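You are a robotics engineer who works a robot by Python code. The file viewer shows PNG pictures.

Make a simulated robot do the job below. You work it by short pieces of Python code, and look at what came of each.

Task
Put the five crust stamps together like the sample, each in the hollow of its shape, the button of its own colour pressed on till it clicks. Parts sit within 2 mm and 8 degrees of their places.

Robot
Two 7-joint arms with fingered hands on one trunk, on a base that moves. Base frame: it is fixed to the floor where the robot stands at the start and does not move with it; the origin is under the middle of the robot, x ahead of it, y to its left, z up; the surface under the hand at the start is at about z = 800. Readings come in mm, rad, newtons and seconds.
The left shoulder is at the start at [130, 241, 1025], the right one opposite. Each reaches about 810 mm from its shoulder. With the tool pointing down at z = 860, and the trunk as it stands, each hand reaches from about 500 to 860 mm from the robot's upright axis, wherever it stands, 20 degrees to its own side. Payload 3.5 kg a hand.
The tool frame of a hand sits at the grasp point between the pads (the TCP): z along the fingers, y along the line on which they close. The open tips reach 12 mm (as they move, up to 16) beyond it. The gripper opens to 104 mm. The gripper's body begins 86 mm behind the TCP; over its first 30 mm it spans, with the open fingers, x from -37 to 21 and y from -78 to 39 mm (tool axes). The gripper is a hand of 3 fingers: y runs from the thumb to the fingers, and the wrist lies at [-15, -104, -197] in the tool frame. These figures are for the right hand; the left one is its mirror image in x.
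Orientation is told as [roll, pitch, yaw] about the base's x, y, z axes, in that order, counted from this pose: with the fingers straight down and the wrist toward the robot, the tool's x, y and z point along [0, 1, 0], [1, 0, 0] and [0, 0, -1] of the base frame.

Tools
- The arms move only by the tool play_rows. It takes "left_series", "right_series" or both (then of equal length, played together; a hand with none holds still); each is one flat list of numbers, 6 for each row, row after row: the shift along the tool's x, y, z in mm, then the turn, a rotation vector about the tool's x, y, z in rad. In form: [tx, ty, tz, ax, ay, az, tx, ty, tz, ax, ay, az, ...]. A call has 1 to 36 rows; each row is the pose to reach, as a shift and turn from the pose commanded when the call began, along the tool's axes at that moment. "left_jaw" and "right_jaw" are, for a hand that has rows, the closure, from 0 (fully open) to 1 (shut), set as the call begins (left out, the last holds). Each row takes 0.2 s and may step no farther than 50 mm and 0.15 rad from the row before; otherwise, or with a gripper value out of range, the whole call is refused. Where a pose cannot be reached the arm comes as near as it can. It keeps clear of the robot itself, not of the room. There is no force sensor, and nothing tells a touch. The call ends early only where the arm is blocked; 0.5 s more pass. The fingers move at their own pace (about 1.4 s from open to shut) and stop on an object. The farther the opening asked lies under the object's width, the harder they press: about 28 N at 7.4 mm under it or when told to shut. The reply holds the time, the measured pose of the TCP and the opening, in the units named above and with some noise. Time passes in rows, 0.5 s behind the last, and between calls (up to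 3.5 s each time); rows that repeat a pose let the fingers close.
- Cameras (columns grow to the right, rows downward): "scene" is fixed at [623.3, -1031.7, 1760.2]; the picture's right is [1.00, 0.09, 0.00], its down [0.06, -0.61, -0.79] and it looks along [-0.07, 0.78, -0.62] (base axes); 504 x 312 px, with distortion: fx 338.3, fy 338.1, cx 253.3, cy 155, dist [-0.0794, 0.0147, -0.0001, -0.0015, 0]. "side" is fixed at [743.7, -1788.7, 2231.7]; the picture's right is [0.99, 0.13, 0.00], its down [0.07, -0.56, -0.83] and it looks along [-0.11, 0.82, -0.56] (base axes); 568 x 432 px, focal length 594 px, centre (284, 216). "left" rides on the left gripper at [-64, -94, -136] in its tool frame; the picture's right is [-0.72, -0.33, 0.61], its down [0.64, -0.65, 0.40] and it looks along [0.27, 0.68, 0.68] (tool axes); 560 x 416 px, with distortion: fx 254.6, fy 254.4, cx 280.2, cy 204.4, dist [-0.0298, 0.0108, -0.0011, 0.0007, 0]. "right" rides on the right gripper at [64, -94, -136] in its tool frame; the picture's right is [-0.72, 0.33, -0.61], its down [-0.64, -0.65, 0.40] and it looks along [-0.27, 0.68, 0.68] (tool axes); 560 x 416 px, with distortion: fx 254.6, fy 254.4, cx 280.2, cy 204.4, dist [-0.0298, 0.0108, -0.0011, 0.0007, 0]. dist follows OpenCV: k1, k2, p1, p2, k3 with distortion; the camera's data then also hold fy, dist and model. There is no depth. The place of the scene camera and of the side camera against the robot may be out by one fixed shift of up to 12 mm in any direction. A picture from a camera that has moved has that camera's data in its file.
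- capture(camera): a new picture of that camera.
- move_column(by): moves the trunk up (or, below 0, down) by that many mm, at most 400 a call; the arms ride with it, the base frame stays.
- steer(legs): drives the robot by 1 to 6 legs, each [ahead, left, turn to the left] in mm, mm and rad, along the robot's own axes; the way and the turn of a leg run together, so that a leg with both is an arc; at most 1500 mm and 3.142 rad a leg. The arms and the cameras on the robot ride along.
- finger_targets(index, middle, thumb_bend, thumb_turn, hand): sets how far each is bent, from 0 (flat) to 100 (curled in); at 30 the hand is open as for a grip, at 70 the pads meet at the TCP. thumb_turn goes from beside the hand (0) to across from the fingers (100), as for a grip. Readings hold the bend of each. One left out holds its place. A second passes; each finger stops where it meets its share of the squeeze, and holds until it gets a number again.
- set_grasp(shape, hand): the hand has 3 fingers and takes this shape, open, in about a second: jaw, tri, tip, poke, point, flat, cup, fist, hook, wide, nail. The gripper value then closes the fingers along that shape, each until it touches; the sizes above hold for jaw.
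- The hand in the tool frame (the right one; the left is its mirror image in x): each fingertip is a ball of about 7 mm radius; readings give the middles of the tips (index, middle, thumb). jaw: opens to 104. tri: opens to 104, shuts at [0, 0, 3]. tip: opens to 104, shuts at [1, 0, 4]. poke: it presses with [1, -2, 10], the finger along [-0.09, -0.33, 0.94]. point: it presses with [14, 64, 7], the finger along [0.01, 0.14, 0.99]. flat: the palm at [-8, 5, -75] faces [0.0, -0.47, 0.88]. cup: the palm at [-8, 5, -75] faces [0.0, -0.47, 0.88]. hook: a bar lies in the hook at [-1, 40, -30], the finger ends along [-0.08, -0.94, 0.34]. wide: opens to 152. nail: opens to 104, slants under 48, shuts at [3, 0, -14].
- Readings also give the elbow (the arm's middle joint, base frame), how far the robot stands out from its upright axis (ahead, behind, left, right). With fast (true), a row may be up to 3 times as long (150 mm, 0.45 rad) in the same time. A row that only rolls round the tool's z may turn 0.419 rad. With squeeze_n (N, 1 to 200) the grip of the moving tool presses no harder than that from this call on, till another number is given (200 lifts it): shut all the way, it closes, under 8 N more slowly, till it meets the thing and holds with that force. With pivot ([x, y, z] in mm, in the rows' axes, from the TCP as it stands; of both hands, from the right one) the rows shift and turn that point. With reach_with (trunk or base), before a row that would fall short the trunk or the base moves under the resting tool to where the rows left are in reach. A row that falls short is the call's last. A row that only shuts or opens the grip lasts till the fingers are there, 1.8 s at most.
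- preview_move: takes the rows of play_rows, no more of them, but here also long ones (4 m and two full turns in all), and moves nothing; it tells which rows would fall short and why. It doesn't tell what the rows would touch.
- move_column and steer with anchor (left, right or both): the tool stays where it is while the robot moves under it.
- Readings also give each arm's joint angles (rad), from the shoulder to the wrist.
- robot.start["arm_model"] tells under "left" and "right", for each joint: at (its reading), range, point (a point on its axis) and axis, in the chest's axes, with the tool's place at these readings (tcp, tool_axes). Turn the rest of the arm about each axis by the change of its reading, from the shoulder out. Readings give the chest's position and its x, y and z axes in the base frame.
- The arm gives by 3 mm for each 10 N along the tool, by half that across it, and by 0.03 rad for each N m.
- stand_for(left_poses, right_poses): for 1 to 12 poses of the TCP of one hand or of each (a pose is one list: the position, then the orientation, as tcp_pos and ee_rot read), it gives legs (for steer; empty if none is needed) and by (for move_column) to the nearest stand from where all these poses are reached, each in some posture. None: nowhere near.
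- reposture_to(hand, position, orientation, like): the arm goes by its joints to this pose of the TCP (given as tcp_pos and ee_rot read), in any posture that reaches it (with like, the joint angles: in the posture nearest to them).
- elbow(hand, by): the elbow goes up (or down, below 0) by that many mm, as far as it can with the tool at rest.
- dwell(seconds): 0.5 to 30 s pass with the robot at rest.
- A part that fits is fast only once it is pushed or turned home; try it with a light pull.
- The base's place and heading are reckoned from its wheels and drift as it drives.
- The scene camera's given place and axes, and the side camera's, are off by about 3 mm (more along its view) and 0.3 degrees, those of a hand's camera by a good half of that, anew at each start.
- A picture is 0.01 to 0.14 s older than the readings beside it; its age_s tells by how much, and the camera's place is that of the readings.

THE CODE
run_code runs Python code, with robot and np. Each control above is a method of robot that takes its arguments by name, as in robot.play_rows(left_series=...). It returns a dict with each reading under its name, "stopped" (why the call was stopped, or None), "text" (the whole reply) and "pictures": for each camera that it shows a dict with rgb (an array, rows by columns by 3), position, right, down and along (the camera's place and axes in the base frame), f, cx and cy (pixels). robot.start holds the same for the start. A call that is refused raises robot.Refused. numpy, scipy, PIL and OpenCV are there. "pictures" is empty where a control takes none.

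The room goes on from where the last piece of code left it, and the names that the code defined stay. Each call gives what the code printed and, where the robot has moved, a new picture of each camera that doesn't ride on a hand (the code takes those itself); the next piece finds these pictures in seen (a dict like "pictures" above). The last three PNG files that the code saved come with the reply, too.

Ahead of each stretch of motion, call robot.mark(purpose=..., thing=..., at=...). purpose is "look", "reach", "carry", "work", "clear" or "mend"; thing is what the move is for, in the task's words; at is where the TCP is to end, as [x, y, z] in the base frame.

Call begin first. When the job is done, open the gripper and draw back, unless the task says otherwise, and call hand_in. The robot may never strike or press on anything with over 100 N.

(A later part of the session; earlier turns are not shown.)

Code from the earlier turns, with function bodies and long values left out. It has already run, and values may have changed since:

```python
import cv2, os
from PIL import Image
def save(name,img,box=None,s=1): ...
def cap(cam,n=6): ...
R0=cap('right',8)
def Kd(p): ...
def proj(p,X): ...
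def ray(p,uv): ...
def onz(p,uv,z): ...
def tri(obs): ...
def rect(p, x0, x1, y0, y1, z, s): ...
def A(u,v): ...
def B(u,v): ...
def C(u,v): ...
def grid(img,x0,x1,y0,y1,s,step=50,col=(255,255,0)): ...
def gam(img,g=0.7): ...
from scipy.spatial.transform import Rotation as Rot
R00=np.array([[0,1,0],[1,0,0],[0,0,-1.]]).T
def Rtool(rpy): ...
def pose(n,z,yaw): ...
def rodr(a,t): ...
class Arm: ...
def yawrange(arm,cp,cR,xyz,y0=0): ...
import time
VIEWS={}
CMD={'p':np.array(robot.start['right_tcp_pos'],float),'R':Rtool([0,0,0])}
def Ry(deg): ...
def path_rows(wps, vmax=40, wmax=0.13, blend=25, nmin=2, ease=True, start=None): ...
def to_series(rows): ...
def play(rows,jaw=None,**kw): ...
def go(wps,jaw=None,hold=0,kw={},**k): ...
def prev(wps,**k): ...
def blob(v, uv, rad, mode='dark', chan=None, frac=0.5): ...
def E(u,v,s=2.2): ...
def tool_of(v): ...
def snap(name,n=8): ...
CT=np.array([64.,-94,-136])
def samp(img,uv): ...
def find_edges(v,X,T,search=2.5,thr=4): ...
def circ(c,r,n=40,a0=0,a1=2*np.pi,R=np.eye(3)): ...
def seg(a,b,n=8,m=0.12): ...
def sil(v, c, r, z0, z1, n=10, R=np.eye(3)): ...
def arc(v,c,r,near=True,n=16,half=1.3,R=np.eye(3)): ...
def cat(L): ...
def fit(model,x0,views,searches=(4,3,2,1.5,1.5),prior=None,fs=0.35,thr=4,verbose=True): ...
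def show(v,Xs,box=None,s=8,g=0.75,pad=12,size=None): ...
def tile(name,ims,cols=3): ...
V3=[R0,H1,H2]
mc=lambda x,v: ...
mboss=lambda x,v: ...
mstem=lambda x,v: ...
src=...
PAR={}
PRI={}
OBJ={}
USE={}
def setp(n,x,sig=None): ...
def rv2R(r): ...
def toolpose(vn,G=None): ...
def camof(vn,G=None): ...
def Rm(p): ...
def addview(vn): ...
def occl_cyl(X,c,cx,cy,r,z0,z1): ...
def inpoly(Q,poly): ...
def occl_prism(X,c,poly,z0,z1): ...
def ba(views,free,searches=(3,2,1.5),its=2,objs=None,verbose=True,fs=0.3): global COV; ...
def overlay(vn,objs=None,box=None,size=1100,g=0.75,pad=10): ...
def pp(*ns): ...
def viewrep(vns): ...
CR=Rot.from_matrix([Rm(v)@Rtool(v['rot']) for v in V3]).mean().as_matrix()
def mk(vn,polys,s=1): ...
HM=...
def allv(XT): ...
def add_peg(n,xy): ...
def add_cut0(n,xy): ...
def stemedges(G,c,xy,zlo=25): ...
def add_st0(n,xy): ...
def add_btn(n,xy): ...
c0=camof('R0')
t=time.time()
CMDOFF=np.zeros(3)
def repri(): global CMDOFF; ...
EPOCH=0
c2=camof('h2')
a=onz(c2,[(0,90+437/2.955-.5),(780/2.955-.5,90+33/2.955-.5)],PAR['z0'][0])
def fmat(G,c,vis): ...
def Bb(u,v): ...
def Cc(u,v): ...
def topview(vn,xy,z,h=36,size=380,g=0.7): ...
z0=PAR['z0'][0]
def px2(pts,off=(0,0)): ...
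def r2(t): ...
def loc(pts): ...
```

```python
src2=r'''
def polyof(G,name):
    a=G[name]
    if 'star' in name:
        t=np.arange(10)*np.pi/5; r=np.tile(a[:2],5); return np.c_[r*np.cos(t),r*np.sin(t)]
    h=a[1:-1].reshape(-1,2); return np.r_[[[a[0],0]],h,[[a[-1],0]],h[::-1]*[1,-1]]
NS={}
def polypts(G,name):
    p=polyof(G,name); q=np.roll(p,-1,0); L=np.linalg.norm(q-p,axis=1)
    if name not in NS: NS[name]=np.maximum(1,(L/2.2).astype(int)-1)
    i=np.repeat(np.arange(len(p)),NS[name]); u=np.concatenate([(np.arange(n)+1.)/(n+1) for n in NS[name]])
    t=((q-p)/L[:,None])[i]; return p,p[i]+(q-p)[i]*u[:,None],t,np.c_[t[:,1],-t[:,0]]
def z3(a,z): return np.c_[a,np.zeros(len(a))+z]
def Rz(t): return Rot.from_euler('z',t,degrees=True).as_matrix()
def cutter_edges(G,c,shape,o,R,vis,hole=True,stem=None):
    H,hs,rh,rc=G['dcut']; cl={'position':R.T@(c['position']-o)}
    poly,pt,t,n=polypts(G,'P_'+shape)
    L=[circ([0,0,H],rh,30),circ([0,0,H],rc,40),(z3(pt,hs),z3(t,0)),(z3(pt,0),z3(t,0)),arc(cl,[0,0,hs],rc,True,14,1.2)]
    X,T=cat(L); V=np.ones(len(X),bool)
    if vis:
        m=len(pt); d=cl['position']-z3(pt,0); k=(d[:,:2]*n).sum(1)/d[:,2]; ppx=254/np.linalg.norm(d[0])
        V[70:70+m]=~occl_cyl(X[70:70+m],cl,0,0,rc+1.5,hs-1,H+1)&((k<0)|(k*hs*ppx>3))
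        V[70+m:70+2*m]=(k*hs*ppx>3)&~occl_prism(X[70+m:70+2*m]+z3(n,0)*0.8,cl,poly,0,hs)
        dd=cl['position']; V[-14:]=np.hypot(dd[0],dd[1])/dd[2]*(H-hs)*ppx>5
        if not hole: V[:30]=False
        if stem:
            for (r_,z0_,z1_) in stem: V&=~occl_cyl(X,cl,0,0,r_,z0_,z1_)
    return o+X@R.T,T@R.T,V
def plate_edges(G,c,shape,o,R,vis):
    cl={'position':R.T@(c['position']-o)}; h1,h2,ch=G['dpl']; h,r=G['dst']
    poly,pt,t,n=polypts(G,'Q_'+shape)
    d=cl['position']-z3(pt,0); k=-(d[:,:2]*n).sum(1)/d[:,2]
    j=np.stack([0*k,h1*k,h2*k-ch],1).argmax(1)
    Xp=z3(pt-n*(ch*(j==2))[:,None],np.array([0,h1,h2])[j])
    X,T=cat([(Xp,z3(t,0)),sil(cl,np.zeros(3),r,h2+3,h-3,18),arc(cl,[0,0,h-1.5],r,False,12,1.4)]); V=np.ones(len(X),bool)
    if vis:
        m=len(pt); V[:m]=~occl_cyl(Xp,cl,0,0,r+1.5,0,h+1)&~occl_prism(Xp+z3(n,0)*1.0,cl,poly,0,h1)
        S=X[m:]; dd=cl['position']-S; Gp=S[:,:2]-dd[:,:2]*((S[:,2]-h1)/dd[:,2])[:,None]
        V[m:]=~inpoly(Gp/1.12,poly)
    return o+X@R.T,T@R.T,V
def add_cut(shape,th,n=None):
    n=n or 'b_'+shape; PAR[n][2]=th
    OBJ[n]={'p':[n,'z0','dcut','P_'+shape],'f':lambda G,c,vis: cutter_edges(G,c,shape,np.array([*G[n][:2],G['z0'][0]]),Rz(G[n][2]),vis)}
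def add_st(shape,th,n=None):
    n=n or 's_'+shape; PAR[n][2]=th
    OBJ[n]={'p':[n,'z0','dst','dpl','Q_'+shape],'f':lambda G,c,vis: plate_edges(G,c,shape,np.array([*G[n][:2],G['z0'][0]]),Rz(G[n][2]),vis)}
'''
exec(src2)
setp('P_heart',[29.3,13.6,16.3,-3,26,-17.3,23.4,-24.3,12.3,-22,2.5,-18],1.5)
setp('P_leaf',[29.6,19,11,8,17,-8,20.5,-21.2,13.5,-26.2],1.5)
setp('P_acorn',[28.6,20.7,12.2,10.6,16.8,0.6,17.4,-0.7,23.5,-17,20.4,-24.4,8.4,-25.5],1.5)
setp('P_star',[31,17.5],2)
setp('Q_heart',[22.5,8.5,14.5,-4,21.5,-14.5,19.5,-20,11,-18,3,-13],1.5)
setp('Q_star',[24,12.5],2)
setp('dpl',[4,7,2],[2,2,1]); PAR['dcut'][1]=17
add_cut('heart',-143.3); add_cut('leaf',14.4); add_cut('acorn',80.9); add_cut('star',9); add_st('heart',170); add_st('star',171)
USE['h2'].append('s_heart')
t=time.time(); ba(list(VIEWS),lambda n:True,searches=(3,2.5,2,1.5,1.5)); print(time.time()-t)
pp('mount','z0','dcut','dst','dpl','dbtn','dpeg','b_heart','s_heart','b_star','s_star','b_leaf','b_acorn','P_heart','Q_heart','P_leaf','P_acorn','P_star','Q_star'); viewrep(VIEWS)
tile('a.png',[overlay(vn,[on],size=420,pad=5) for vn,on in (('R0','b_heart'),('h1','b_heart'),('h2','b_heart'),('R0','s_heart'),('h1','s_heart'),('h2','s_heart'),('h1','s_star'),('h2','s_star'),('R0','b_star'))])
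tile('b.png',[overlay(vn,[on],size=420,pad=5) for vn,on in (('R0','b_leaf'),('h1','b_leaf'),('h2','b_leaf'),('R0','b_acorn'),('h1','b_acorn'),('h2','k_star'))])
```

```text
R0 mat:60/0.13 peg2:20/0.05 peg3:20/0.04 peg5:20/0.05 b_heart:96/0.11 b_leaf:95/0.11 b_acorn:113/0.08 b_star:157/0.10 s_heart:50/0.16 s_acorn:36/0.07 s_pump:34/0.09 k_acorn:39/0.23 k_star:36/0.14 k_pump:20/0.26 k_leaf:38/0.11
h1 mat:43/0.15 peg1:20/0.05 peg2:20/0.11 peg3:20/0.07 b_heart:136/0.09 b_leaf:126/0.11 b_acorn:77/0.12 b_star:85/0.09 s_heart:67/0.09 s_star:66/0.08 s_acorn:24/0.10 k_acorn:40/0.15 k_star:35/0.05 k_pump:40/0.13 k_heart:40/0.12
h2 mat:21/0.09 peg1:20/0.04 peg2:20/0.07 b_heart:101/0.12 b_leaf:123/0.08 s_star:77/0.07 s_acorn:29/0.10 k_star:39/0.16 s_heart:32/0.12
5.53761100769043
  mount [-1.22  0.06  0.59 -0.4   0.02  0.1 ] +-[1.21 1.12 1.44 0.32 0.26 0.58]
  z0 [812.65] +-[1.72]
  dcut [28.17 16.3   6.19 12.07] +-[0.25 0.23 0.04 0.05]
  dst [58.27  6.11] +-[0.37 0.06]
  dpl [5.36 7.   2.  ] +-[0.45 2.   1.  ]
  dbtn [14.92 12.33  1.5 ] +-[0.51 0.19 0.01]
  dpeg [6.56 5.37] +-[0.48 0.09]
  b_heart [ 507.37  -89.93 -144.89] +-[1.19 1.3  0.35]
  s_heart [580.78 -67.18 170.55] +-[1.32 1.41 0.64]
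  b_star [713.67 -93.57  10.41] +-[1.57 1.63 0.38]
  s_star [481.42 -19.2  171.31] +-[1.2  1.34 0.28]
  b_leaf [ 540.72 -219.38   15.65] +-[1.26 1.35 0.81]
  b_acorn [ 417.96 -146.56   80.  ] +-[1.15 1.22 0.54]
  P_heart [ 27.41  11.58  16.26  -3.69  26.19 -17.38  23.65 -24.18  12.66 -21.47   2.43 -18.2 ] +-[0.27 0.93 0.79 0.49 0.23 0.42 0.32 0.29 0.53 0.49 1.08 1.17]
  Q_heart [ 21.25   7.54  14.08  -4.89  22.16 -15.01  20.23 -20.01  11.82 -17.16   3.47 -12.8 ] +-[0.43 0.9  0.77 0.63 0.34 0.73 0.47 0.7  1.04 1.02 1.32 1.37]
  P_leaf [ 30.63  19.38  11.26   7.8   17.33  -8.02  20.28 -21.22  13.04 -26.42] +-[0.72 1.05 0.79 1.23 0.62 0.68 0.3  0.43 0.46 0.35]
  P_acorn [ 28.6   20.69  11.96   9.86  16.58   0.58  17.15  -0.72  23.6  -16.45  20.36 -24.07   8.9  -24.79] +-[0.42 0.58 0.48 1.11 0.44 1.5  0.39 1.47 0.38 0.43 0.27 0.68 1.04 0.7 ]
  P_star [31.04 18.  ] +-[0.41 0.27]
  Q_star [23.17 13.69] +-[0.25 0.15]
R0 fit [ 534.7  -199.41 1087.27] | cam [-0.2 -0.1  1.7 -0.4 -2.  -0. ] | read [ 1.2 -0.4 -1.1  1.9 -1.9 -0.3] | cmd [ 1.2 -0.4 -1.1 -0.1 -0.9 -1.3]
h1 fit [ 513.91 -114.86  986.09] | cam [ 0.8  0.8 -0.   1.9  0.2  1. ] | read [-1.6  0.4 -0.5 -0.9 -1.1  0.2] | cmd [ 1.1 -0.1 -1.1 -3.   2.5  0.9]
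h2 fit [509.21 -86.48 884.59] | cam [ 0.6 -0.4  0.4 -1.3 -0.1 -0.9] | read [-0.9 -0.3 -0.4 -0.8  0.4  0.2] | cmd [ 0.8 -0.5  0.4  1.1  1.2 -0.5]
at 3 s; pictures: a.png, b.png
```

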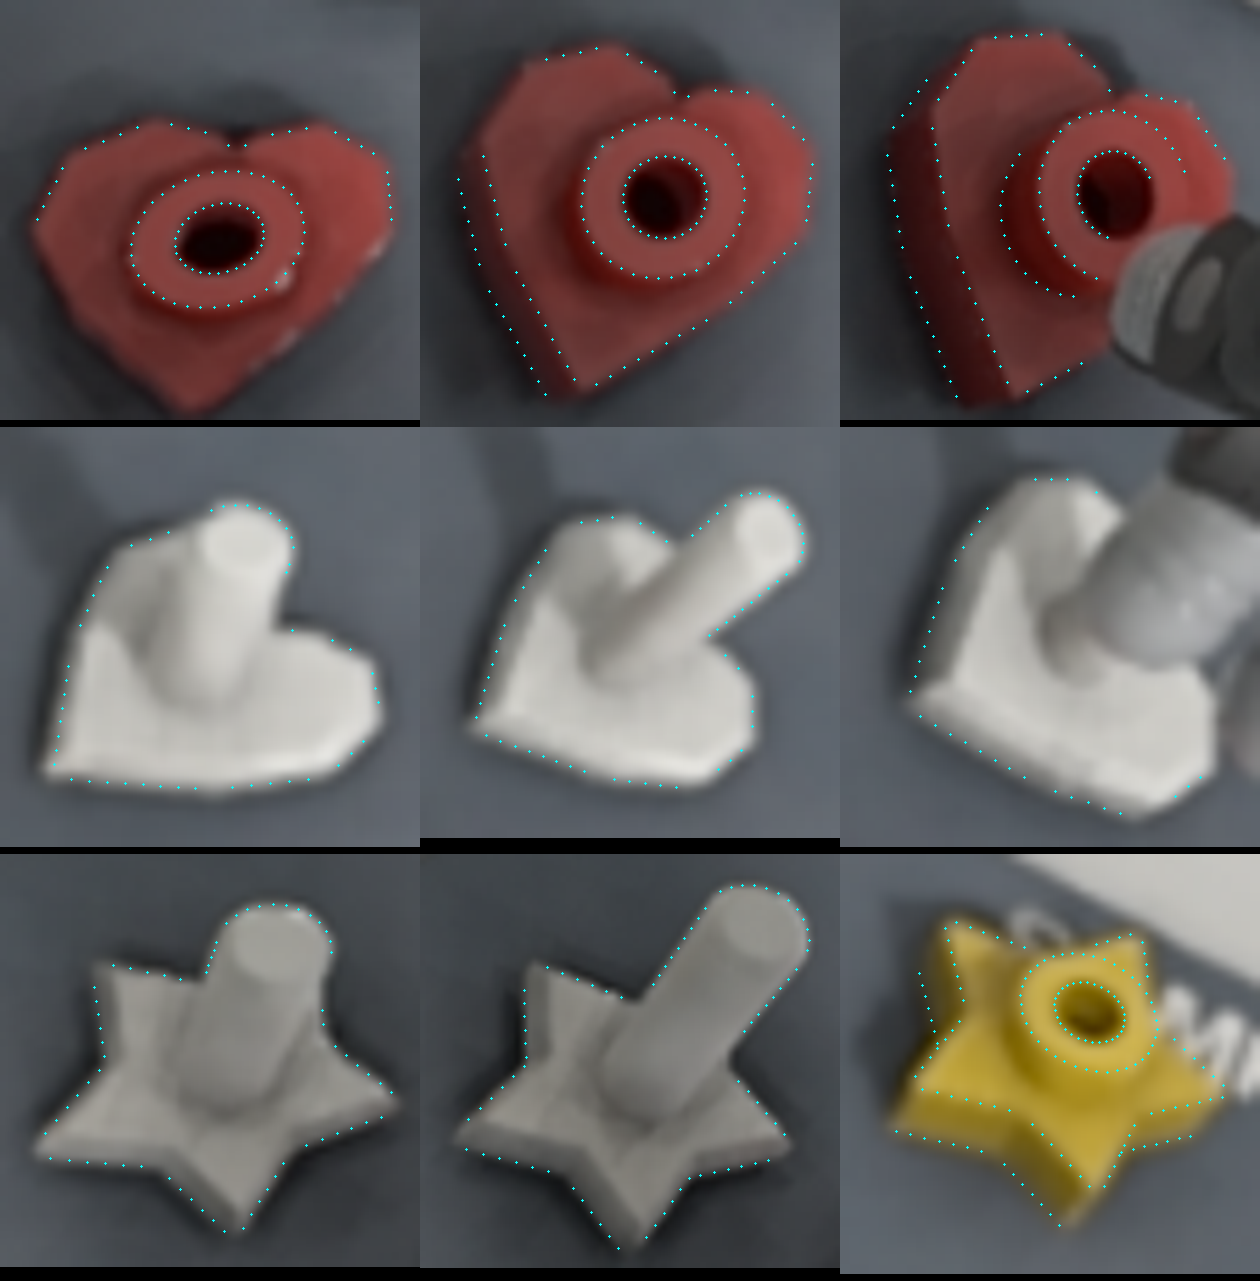

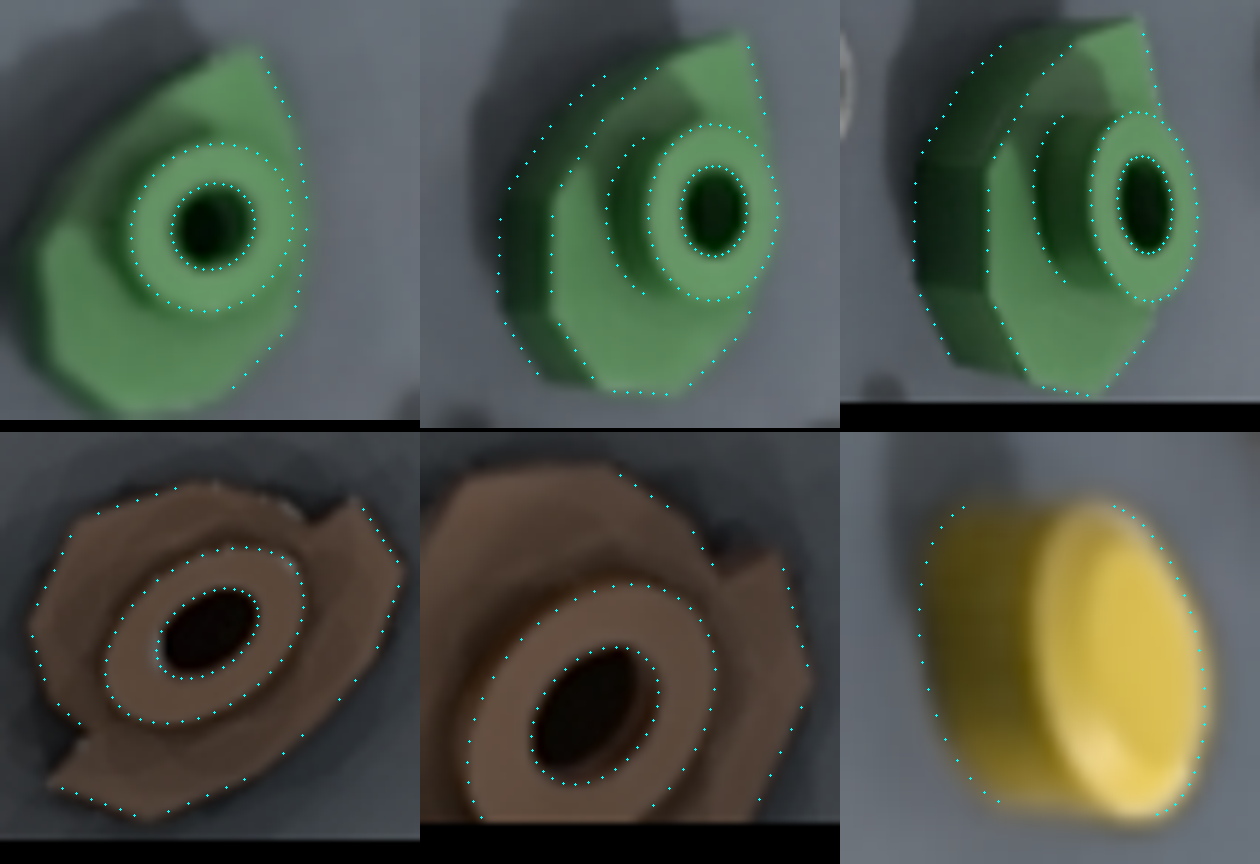

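```python
def tipsov(vn,tips=None,size=600,box=(200,160,340,370)):
    c=camof(vn); tips=VIEWS[vn]['tips'] if tips is None else tips; L=[]
    for t in np.array(tips):
        w=c['tp']+c['tR']@t; d=w-c['position']; d/=np.linalg.norm(d); a=np.cross(d,[0,0,1]); a/=np.linalg.norm(a)
        L.append(circ(w,7,30,R=np.array([a,np.cross(d,a),d]).T)[0])
    return show(c,np.concatenate(L),box,size=size)
R0['tips']=np.array([[6,59,3.],[-11,59,4],[0,-60,2]])
tile('a.png',[tipsov('R0'),tipsov('h2',[[6.3,30,3.7],[-10.7,30,4],[0.2,-30.5,2.7]])])
```

```text
at 3 s; pictures: a.png
```

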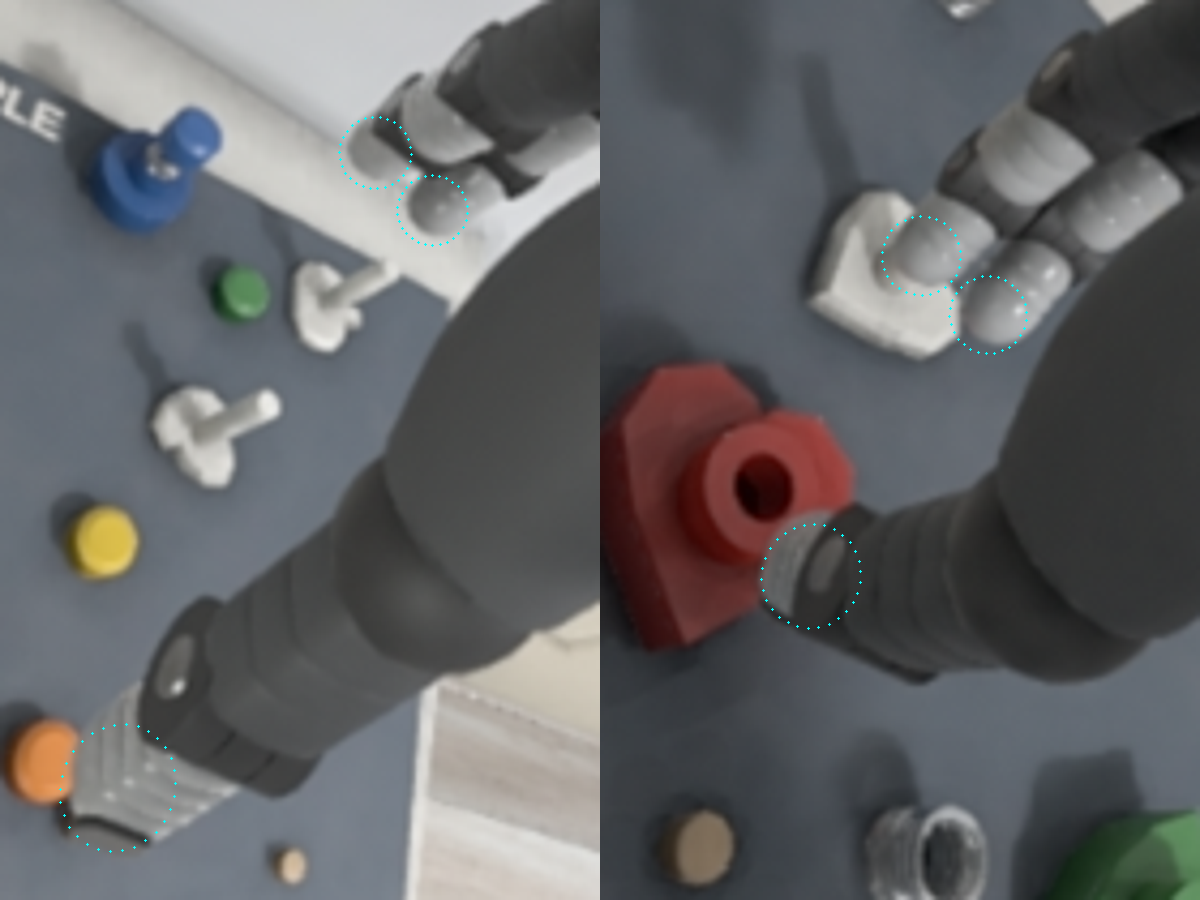

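```python
def off(vn):
    p,R=toolpose(vn); return p-VIEWS[vn]['cmd']['p']
OFF=0.5*off('h2')+0.5*CMDOFF
R=Ry(25); tgt=np.array([*PAR['b_heart'][:2],PAR['z0'][0]+PAR['dcut'][1]+11.7])-R@[-2,0.7,0]
print(tgt,OFF)
go([(tgt-OFF,R)],vmax=22)
r=play([(CMD['p'],CMD['R'])],jaw=1.0,squeeze_n=15)
print(r['text'])
v=snap('h3'); v['contact']=True; addview('h3')
save('a.png',gam(v['rgb'],0.8),(170,160,370,350),6)
```

```text
[505.89134252 -88.41168383 840.65352802] [-0.9120393   0.4340972   0.09405076]
t 4.4 rows 4 stop None tcp [505.4 -89.9 840.3] err [-1.4 -1.1 -0.3] [ 0.001 -0.    -0.002] gap 44.6 tips [[6.5, 30.0, 5.0], [-10.6, 30.1, 4.0], [0.4, -31.0, 3.0]]
t 5.9 rows 1 stop None tcp [505.7 -90.1 840.8] err [-1.1 -1.3  0.2] [ 0.001 -0.    -0.002] gap 17.2 tips [[6.0, 15.0, 4.2], [-10.5, 13.8, 4.1], [-0.2, -18.3, 2.5]]
clock: 5.9
left_tcp_pos: [411.8, 263.5, 1078.1]
left_ee_rot: [-0.001, 0.001, 0.0]
left_finger_gap: 103.7
left_shape: jaw
left_bend: [30.0, 30.0, 30.0, 97.0]
left_fingertips: [[-5.7, 58.2, 2.2], [10.6, 58.9, 4.4], [0.3, -58.4, 1.8]]
left_joint angles: [2.248, 1.066, -0.867, 2.213, 1.738, -2.014, 1.136]
left_elbow: [277.8, 494.3, 1098.6]
right_tcp_pos: [505.7, -90.1, 840.8]
right_ee_rot: [0.001, -0.001, 0.434]
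right_finger_gap: 17.2
right_shape: jaw
right_bend: [63.0, 65.0, 62.0, 100.0]
right_fingertips: [[6.0, 15.0, 4.2], [-10.5, 13.8, 4.1], [-0.2, -18.3, 2.5]]
right_joint angles: [1.735, 0.726, -1.347, 2.25, 0.993, -1.421, 1.07]
right_elbow: [372.3, -419.2, 995.9]
right joints allow a turn about the tool's z of: [2.618, -3.84]
trunk travel left (down, up): [-125.0, 629.0]
robot x, y, heading: [-3.7, -1.2, 0.002]
stands out: [563.0, 240.0, 567.0, 486.0]
chest position: [112.1, 0.0, 1030.3]
chest axes: [[0.9508, 0.0, -0.3099], [0.0, 1.0, 0.0], [0.3099, 0.0, 0.9508]]
h3 cam in tool(reading) [  64.06  -92.36 -136.73] cam in tool(cmd) [  63.47  -93.88 -136.94] rot(cmd) [-0.0001  0.0006 -0.0006]
at 6 s; pictures: scene, side, a.png
```

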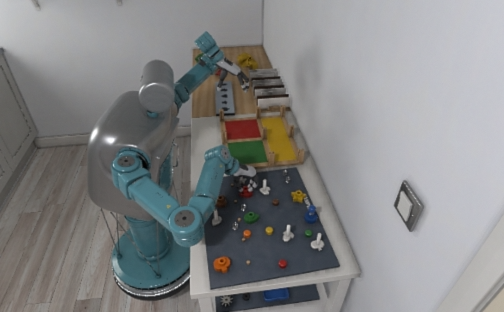

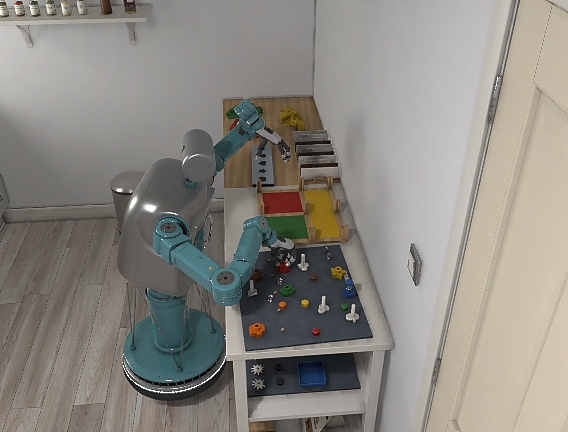

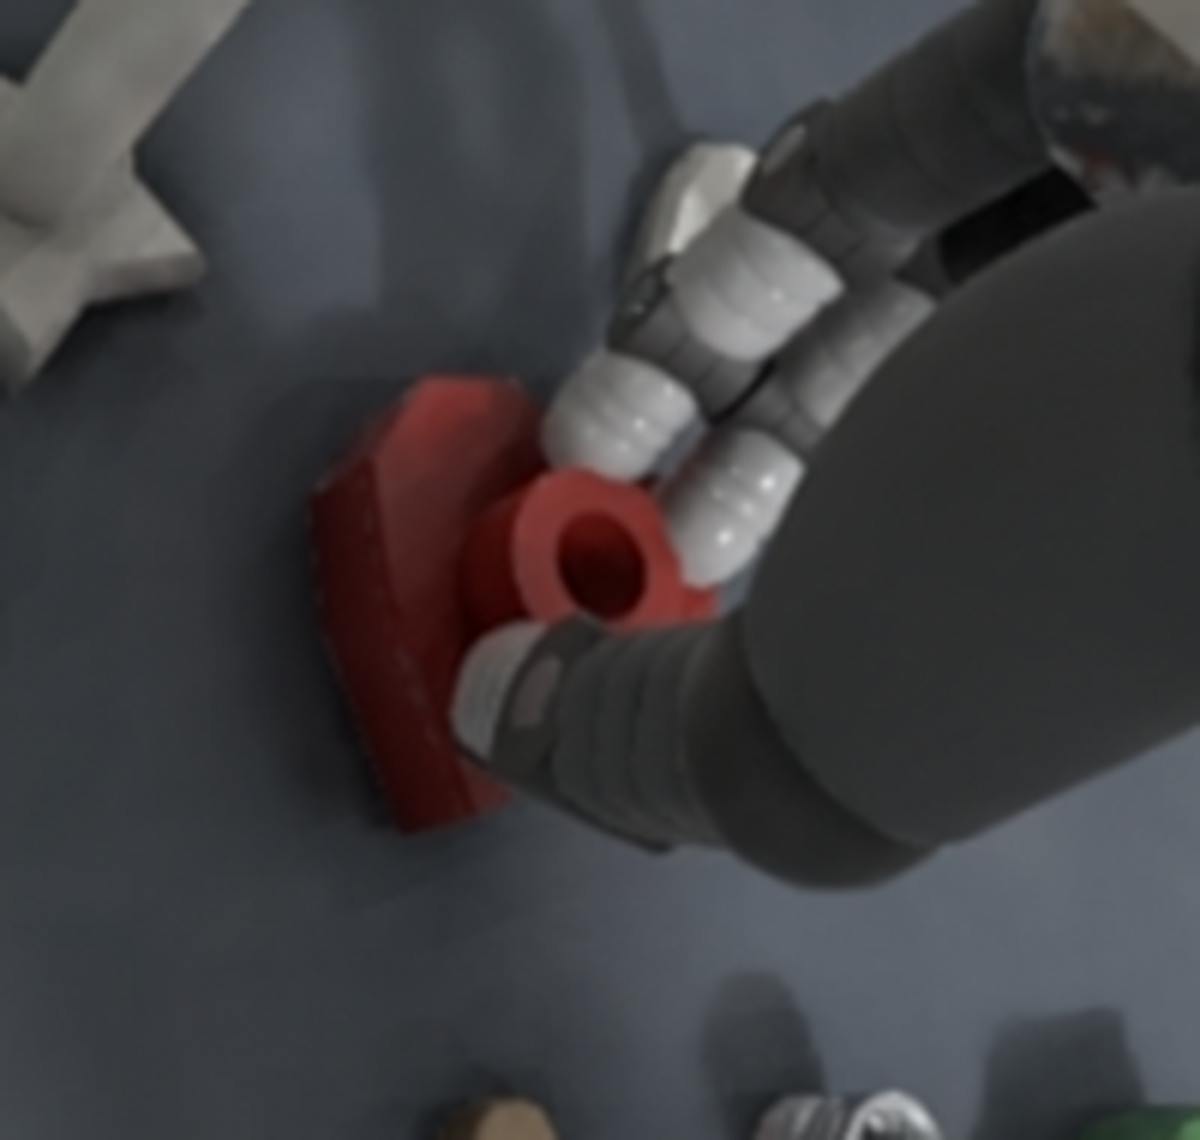

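```python
def heldpose(G,c,n,top):
    a=G[n]; Rh=c['tR']@R00.T; R=Rh@rv2R(np.radians([a[4],a[5],0]))@Rz(a[3]); return c['tp']+Rh@a[:3]-R@[0,0,top],R
def add_held_cut(n,shape,init,sig=(3,3,3,10,5,5),**k):
    setp(n,init,sig)
    OBJ[n]={'p':[n,'dcut','P_'+shape],'held':True,'f':lambda G,c,vis: cutter_edges(G,c,shape,*heldpose(G,c,n,G['dcut'][0]),vis,**k)}
def init_held(vn,xy,ztop,th):
    p,R=toolpose(vn); Rh=R@R00.T; return [*(Rh.T@(np.array([*xy,ztop])-p)),th-np.degrees(np.arctan2(Rh[1,0],Rh[0,0])),0,0]
def crop2full(pts,box,s): return [(box[0]+u/s,box[1]+v/s) for u,v in pts]
PALM=[(335,160),(360,138),(560,204),(560,416),(500,391),(409,305),(393,272),(370,290),(340,290)]
GM=crop2full([(540,430),(600,350),(620,290),(740,200),(800,105),(1020,0),(1200,0),(1200,710),(940,845),(830,890),(720,850),(650,855),(450,750),(460,660),(520,620),(590,612),(620,630),(720,615),(745,590),(690,585),(660,500),(620,480),(560,465)],(170,160),6)
def mkg(vn,extra=(),dil=3):
    m=np.zeros((416,560),np.uint8)
    for p in [PALM,GM]+list(extra): cv2.fillPoly(m,[np.round(np.array(p)).astype(np.int32)],1)
    VIEWS[vn]['mask']=cv2.dilate(m,np.ones((dil,dil),np.uint8))>0
mkg('h3')
add_held_cut('H_h3','heart',init_held('h3',PAR['b_heart'][:2],PAR['z0'][0]+PAR['dcut'][0],PAR['b_heart'][2]))
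print(PAR['H_h3'])
USE['h3']=['mat','peg1','peg2','s_star','b_leaf','H_h3']
ba(['h3'],lambda n:n in('v:h3','H_h3'),searches=(5,4,3,2,1.5))
ba(list(VIEWS),lambda n:True,searches=(1.5,1.5),verbose=False)
pp('H_h3','mount','z0','dcut','dst','s_heart','b_heart'); viewrep(VIEWS)
o,R=heldpose(PAR,camof('h3'),'H_h3',PAR['dcut'][0]); print(o,np.round(R[:,2],3),np.degrees(np.arctan2(R[1,0],R[0,0])))
Image.fromarray(overlay('h3',box=(60,70,420,416),size=1200)).save('a.png')
Image.fromarray(overlay('h3',['H_h3'],size=900)).save('b.png')
```

```text
[   0.82340414   -0.59890334   -0.2983488  -169.80172004    0.            0.        ]
h3 mat:18/0.14 peg1:20/0.11 peg2:20/0.10 s_star:83/0.07 b_leaf:131/0.13 H_h3:71/0.13
  H_h3 [   0.13   -0.49    0.15 -171.41   -0.87    0.14] +-[1.2  1.19 1.51 1.34 0.78 1.05]
  mount [-1.44  0.19  0.68 -0.46  0.11  0.11] +-[1.1  1.03 1.31 0.29 0.23 0.57]
  z0 [812.38] +-[1.49]
  dcut [28.25 16.43  6.21 12.06] +-[0.2  0.18 0.03 0.04]
  dst [58.44  6.11] +-[0.28 0.04]
  s_heart [580.78 -67.52 170.6 ] +-[1.19 1.28 0.64]
  b_heart [ 507.39  -90.25 -144.9 ] +-[1.09 1.18 0.34]
R0 fit [ 534.69 -199.39 1087.29] | cam [-0.1 -0.1  1.6 -0.4 -2.2  0.1] | read [ 1.2 -0.4 -1.1  1.9 -2.  -0.2] | cmd [ 1.2 -0.4 -1.1 -0.1 -1.  -1.2]
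h1 fit [ 513.79 -114.9   986.1 ] | cam [ 0.9  0.9 -0.   1.7 -0.2  1.3] | read [-1.5  0.4 -0.5 -1.1 -1.4  0.5] | cmd [ 1.2 -0.1 -1.1 -3.2  2.1  1.2]
h2 fit [509.   -86.58 884.56] | cam [ 0.8 -0.3  0.4 -1.6 -0.6 -0.6] | read [-0.7 -0.2 -0.4 -1.1 -0.1  0.5] | cmd [ 1.  -0.4  0.4  0.8  0.8 -0.2]
h3 fit [507.06 -89.49 841.09] | cam [-0.   0.1  0.3  0.2  2.2 -0.4] | read [-1.4 -0.6 -0.3  1.6  1.1 -2.1] | cmd [-0.3  0.6 -0.5  0.3  1.6  0.2]
[507.55257248 -90.2987004  812.98883099] [-0.006  0.015  1.   ] -146.4242571087385
at 6 s; pictures: a.png, b.png
```

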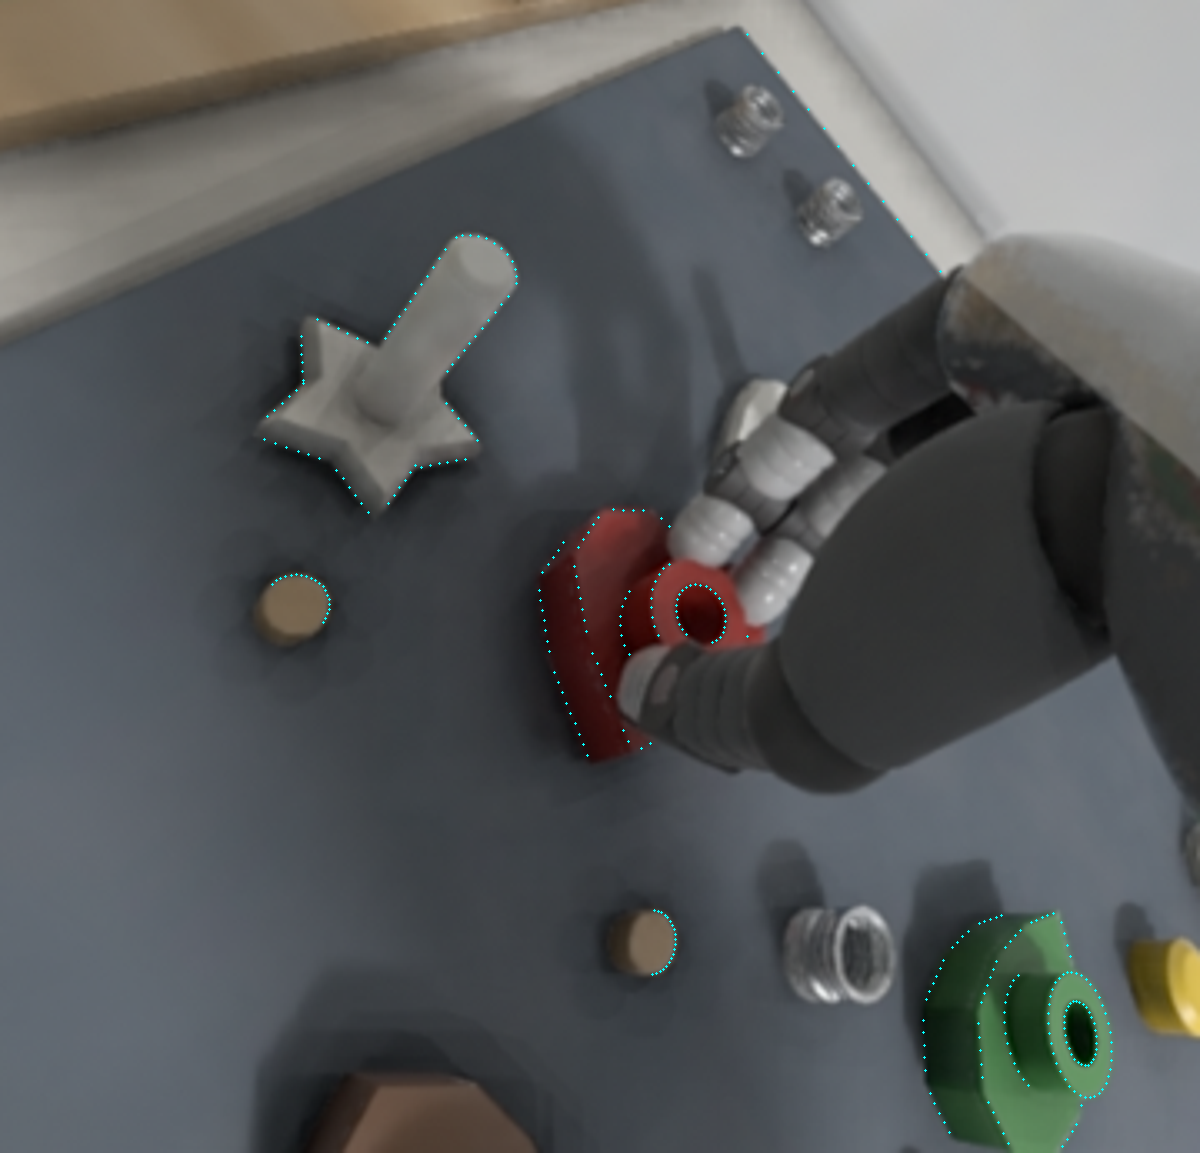

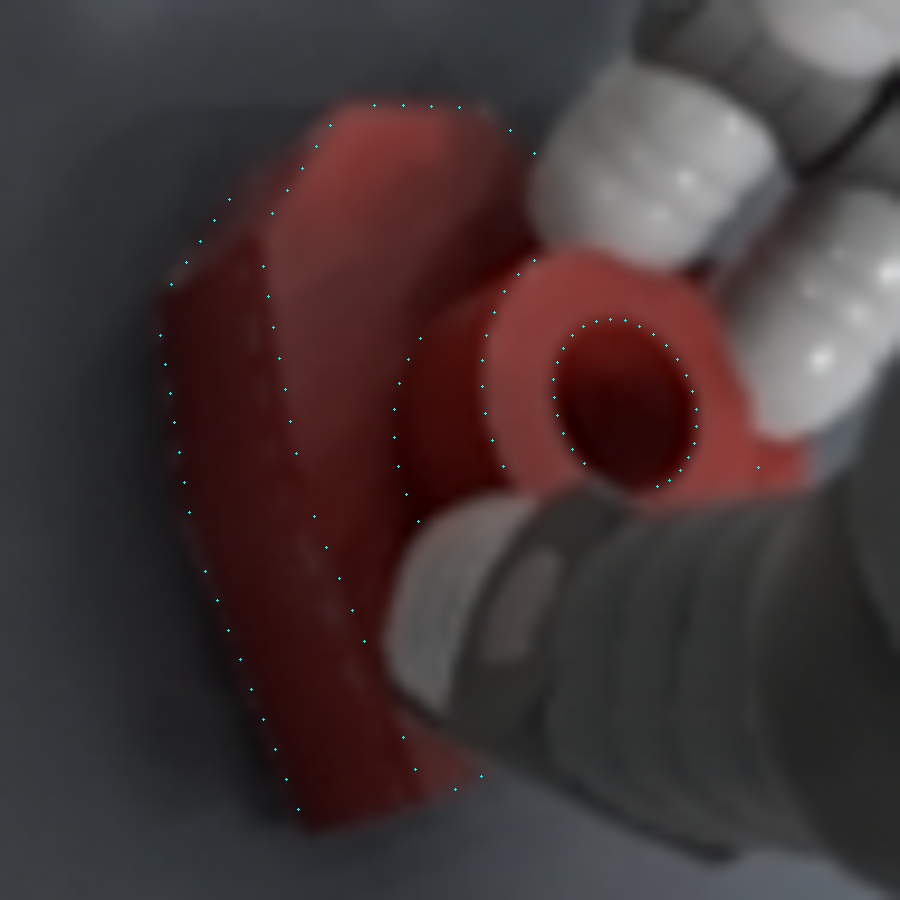

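```python
def rest_held(vn,n,shape):
    # pose in the hand, given that it still rests on the mat
    m='tmp_'+n; b=PAR['b_'+shape]; setp(m,b,[3,3,10]); add_cut(shape,b[2],m)
    USE[vn]=[o for o in USE[vn] if o!=n]+[m]
    ba([vn],lambda k:k in('v:'+vn,m),searches=(3,2,1.5))
    p,R=toolpose(vn); Rh=R@R00.T; Rl=Rh.T@Rz(PAR[m][2]); th=np.degrees(np.arctan2(Rl[1,0],Rl[0,0])); zl=Rl[:,2]
    a=np.array([*(Rh.T@(np.array([*PAR[m][:2],PAR['z0'][0]+PAR['dcut'][0]])-p)),th,-np.degrees(zl[1]),np.degrees(zl[0])])
    print('moved',np.round(PAR[m]-b,2),'in hand',np.round(a,2)); return a
HH=rest_held('h3','H_h3','heart')
def wrap(a,per=360): return (a+per/2)%per-per/2
def place_pose(H,xy,ztop,yaw):
    R=Ry(yaw); return np.array([*xy,ztop])-(R@R00.T)@H[:3],R
yaw=wrap(PAR['s_heart'][2]-HH[3]); z0=PAR['z0'][0]
p,R=place_pose(HH,PAR['s_heart'][:2],z0+28.3+55,yaw); print(yaw,p)
OFF=CMDOFF.copy()
robot.mark(purpose='carry',thing='red heart cutter onto the heart stamp',at=[float(p[0]),float(p[1]),841.])
go([(CMD['p']+[0,0,45],CMD['R']),((CMD['p']+p)/2*[1,1,0]+[0,0,910],Ry(8)),(p-OFF+[0,0,13],R),(p-OFF,R)],vmax=32,blend=10)
v=snap('h4'); addview('h4'); mkg('h4')
save('a.png',gam(v['rgb'],0.8),(150,160,370,370),5.5)
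```

```text
h3 mat:18/0.11 peg1:20/0.09 peg2:20/0.08 s_star:83/0.07 b_leaf:131/0.11 tmp_H_h3:69/0.17
moved [ 0.43  0.32 -0.73] in hand [   0.49   -0.72   -0.46 -170.62    0.05    0.08]
-18.779564755802994 [580.55469005 -66.67330476 896.13389812]
t 8.4 rows 10 stop None tcp [580.9 -68.1 897.7] err [-0.7 -1.1  2.2] [ 0.003 -0.002 -0.002] gap 13.5 tips [[5.9, 15.2, 4.4], [-10.1, 12.9, 4.5], [0.2, -16.9, 2.6]]
h4 cam in tool(reading) [  65.34  -95.46 -136.7 ] cam in tool(cmd) [  63.9   -95.76 -138.97] rot(cmd) [ 0.0026 -0.0029 -0.0018]
at 8 s; pictures: scene, side, a.png
```

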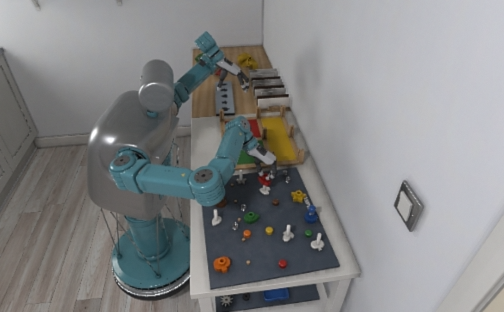

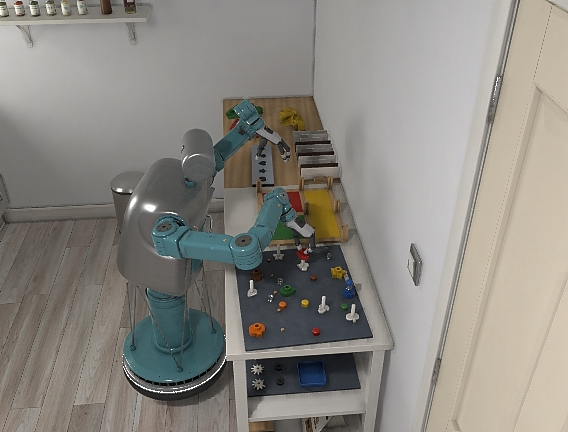

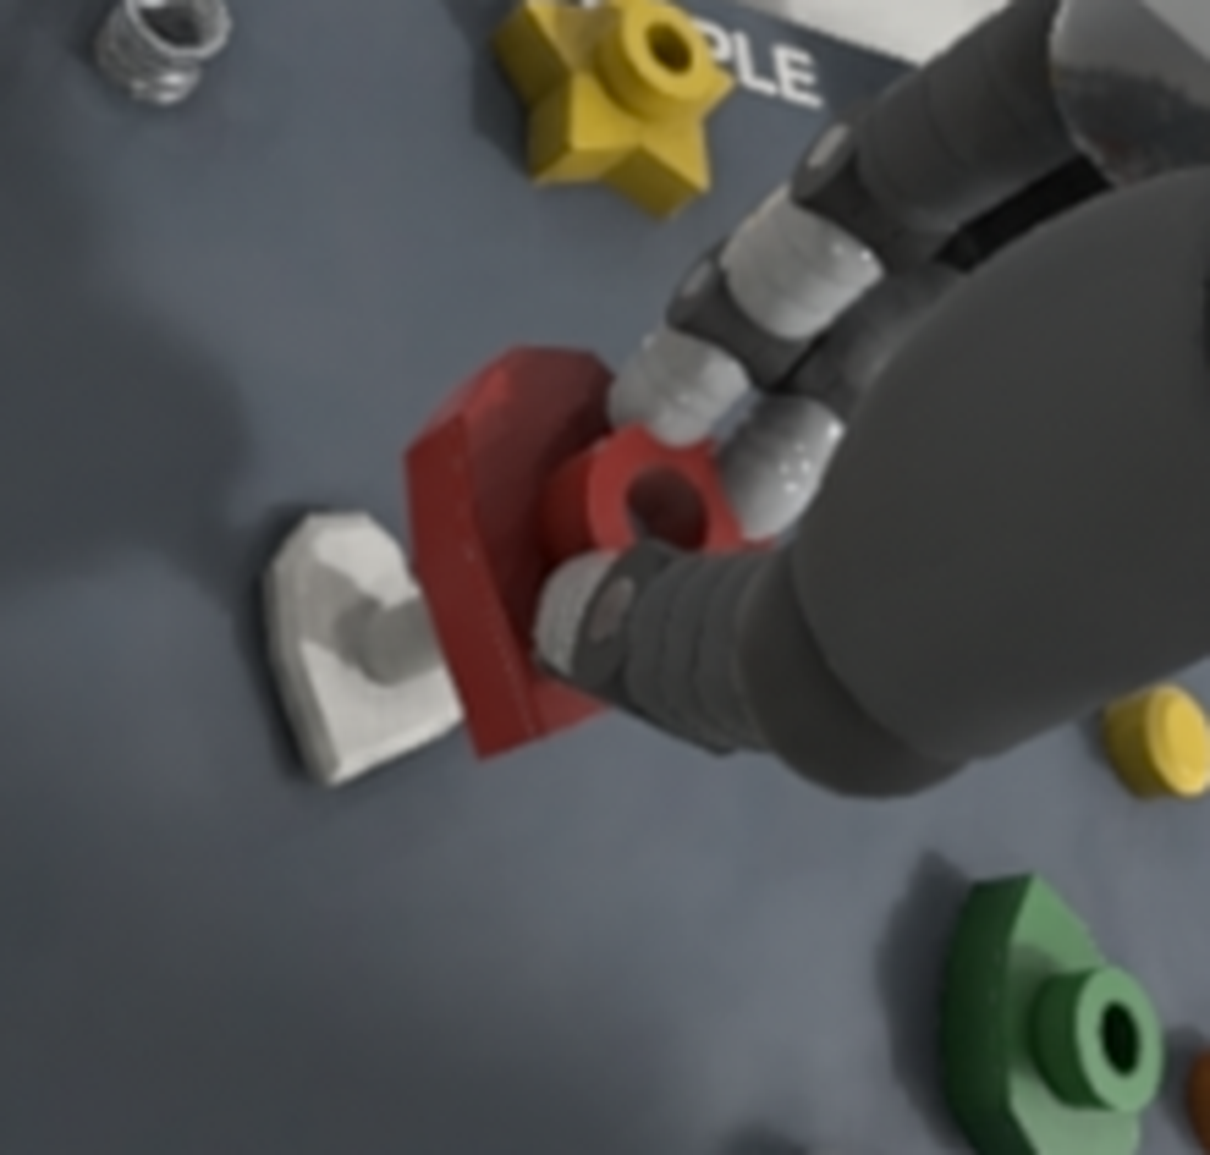

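```python
def wrapvis(on):
    f=OBJ[on]['f']
    if OBJ[on].get('wrapped') is f: return
    held=OBJ[on].get('held')
    def g(G,c,vis):
        X,T,V=f(G,c,vis)
        if vis and not held:
            m2=VIEWS[c['name']].get('mask2')
            if m2 is not None and on not in VIEWS[c['name']].get('nomask',()):
                ij=np.clip(np.round(proj(c,X)).astype(int),0,[559,415]); V=V&~m2[ij[:,1],ij[:,0]]
        return X,T,V
    OBJ[on]['f']=g; OBJ[on]['wrapped']=g
def occlude(vn,Xs,dil=5):
    m=np.zeros((416,560),np.uint8); c=camof(vn)
    for X in Xs: cv2.fillPoly(m,[cv2.convexHull(np.round(proj(c,X)).astype(np.int32))],1)
    VIEWS[vn]['mask2']=cv2.dilate(m,np.ones((dil,dil),np.uint8))>0
    for on in OBJ: wrapvis(on)
def cut_hull(vn,n,shape):
    o,R=heldpose(PAR,camof(vn),n,PAR['dcut'][0]); p=polyof(PAR,'P_'+shape)
    return [o+np.r_[z3(p,0),z3(p,PAR['dcut'][1]),circ([0,0,PAR['dcut'][0]],12)[0]]@R.T]
def wpose(vn,n,top):
    o,R=heldpose(PAR,camof(vn),n,top); return o,R,np.degrees(np.arctan2(R[1,0],R[0,0]))
add_held_cut('H_h4','heart',HH,sig=(1.5,1.5,0.7,3,3,3)); occlude('h4',cut_hull('h4','H_h4','heart'))
USE['h4']=['mat','s_heart','b_leaf','b_star','k_star','k_pump','peg2','peg3','s_star','H_h4']
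ba(['h4'],lambda n:n in('v:h4','H_h4'),searches=(5,4,3,2,1.5))
repri(); ba(list(VIEWS),lambda n:True,searches=(1.5,1.5),verbose=False)
pp('H_h4','mount','z0','dcut','dst','dpl','s_heart'); viewrep(VIEWS)
o,R,th=wpose('h4','H_h4',PAR['dcut'][0]); print('bottom',o,'ceiling',o+R[:,2]*14,'top',o+R[:,2]*28,th)
Image.fromarray(overlay('h4',box=(0,70,420,416),size=1260)).save('a.png')
Image.fromarray(overlay('h4',['H_h4','s_heart'],size=1000)).save('b.png')
```

```text
h4 mat:42/0.08 s_heart:28/0.53 b_leaf:132/0.16 b_star:163/0.09 k_star:24/0.21 k_pump:40/0.21 peg3:20/0.24 s_star:26/0.09 H_h4:79/0.17
  H_h4 [   0.76   -0.72   -0.39 -174.54   -1.36    1.81] +-[0.73 0.69 0.64 0.67 0.54 0.58]
  mount [-0.93 -0.46  0.89 -0.5   0.23  0.14] +-[0.72 0.73 0.87 0.22 0.19 0.5 ]
  z0 [812.62] +-[0.95]
  dcut [28.26 16.41  6.2  12.06] +-[0.16 0.14 0.03 0.04]
  dst [58.46  6.1 ] +-[0.26 0.04]
  dpl [5.59 7.   2.  ] +-[0.29 2.   1.  ]
  s_heart [579.72 -67.46 170.22] +-[0.71 0.71 0.54]
R0 fit [ 534.64 -199.52 1087.52] | cam [-0.1  0.   1.4 -0.2 -2.3 -0.4] | read [ 1.3 -0.3 -1.3  2.1 -2.1 -0.7] | cmd [ 1.3 -0.3 -1.3  0.1 -1.1 -1.7]
h1 fit [ 513.74 -114.99  986.28] | cam [ 1.   0.9 -0.2  1.8 -0.2  0.7] | read [-1.4  0.5 -0.7 -1.  -1.4 -0.1] | cmd [ 1.3 -0.  -1.3 -3.1  2.1  0.6]
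h2 fit [509.   -86.64 884.76] | cam [ 0.8 -0.2  0.2 -1.5 -0.8 -1.1] | read [-0.7 -0.2 -0.6 -1.  -0.2 -0. ] | cmd [ 1.  -0.4  0.2  0.8  0.6 -0.7]
h3 fit [507.07 -89.58 841.36] | cam [-0.   0.2  0.1 -0.1  2.2 -1. ] | read [-1.4 -0.5 -0.6  1.4  1.  -2.7] | cmd [-0.3  0.7 -0.8  0.1  1.5 -0.4]
h4 fit [580.67 -66.88 897.33] | cam [-0.5  0.6  1.1  1.  -0.9  1.6] | read [ 0.2 -1.2  0.4  0.9  0.1  1.1] | cmd [ 0.9 -0.1 -1.8 -1.7  2.   3.4]
bottom [580.141826   -68.11046158 868.70136135] ceiling [580.6399798  -67.96235966 882.6917119 ] top [581.13813361 -67.81425774 896.68206245] 166.47622973682684
at 8 s; pictures: a.png, b.png
```

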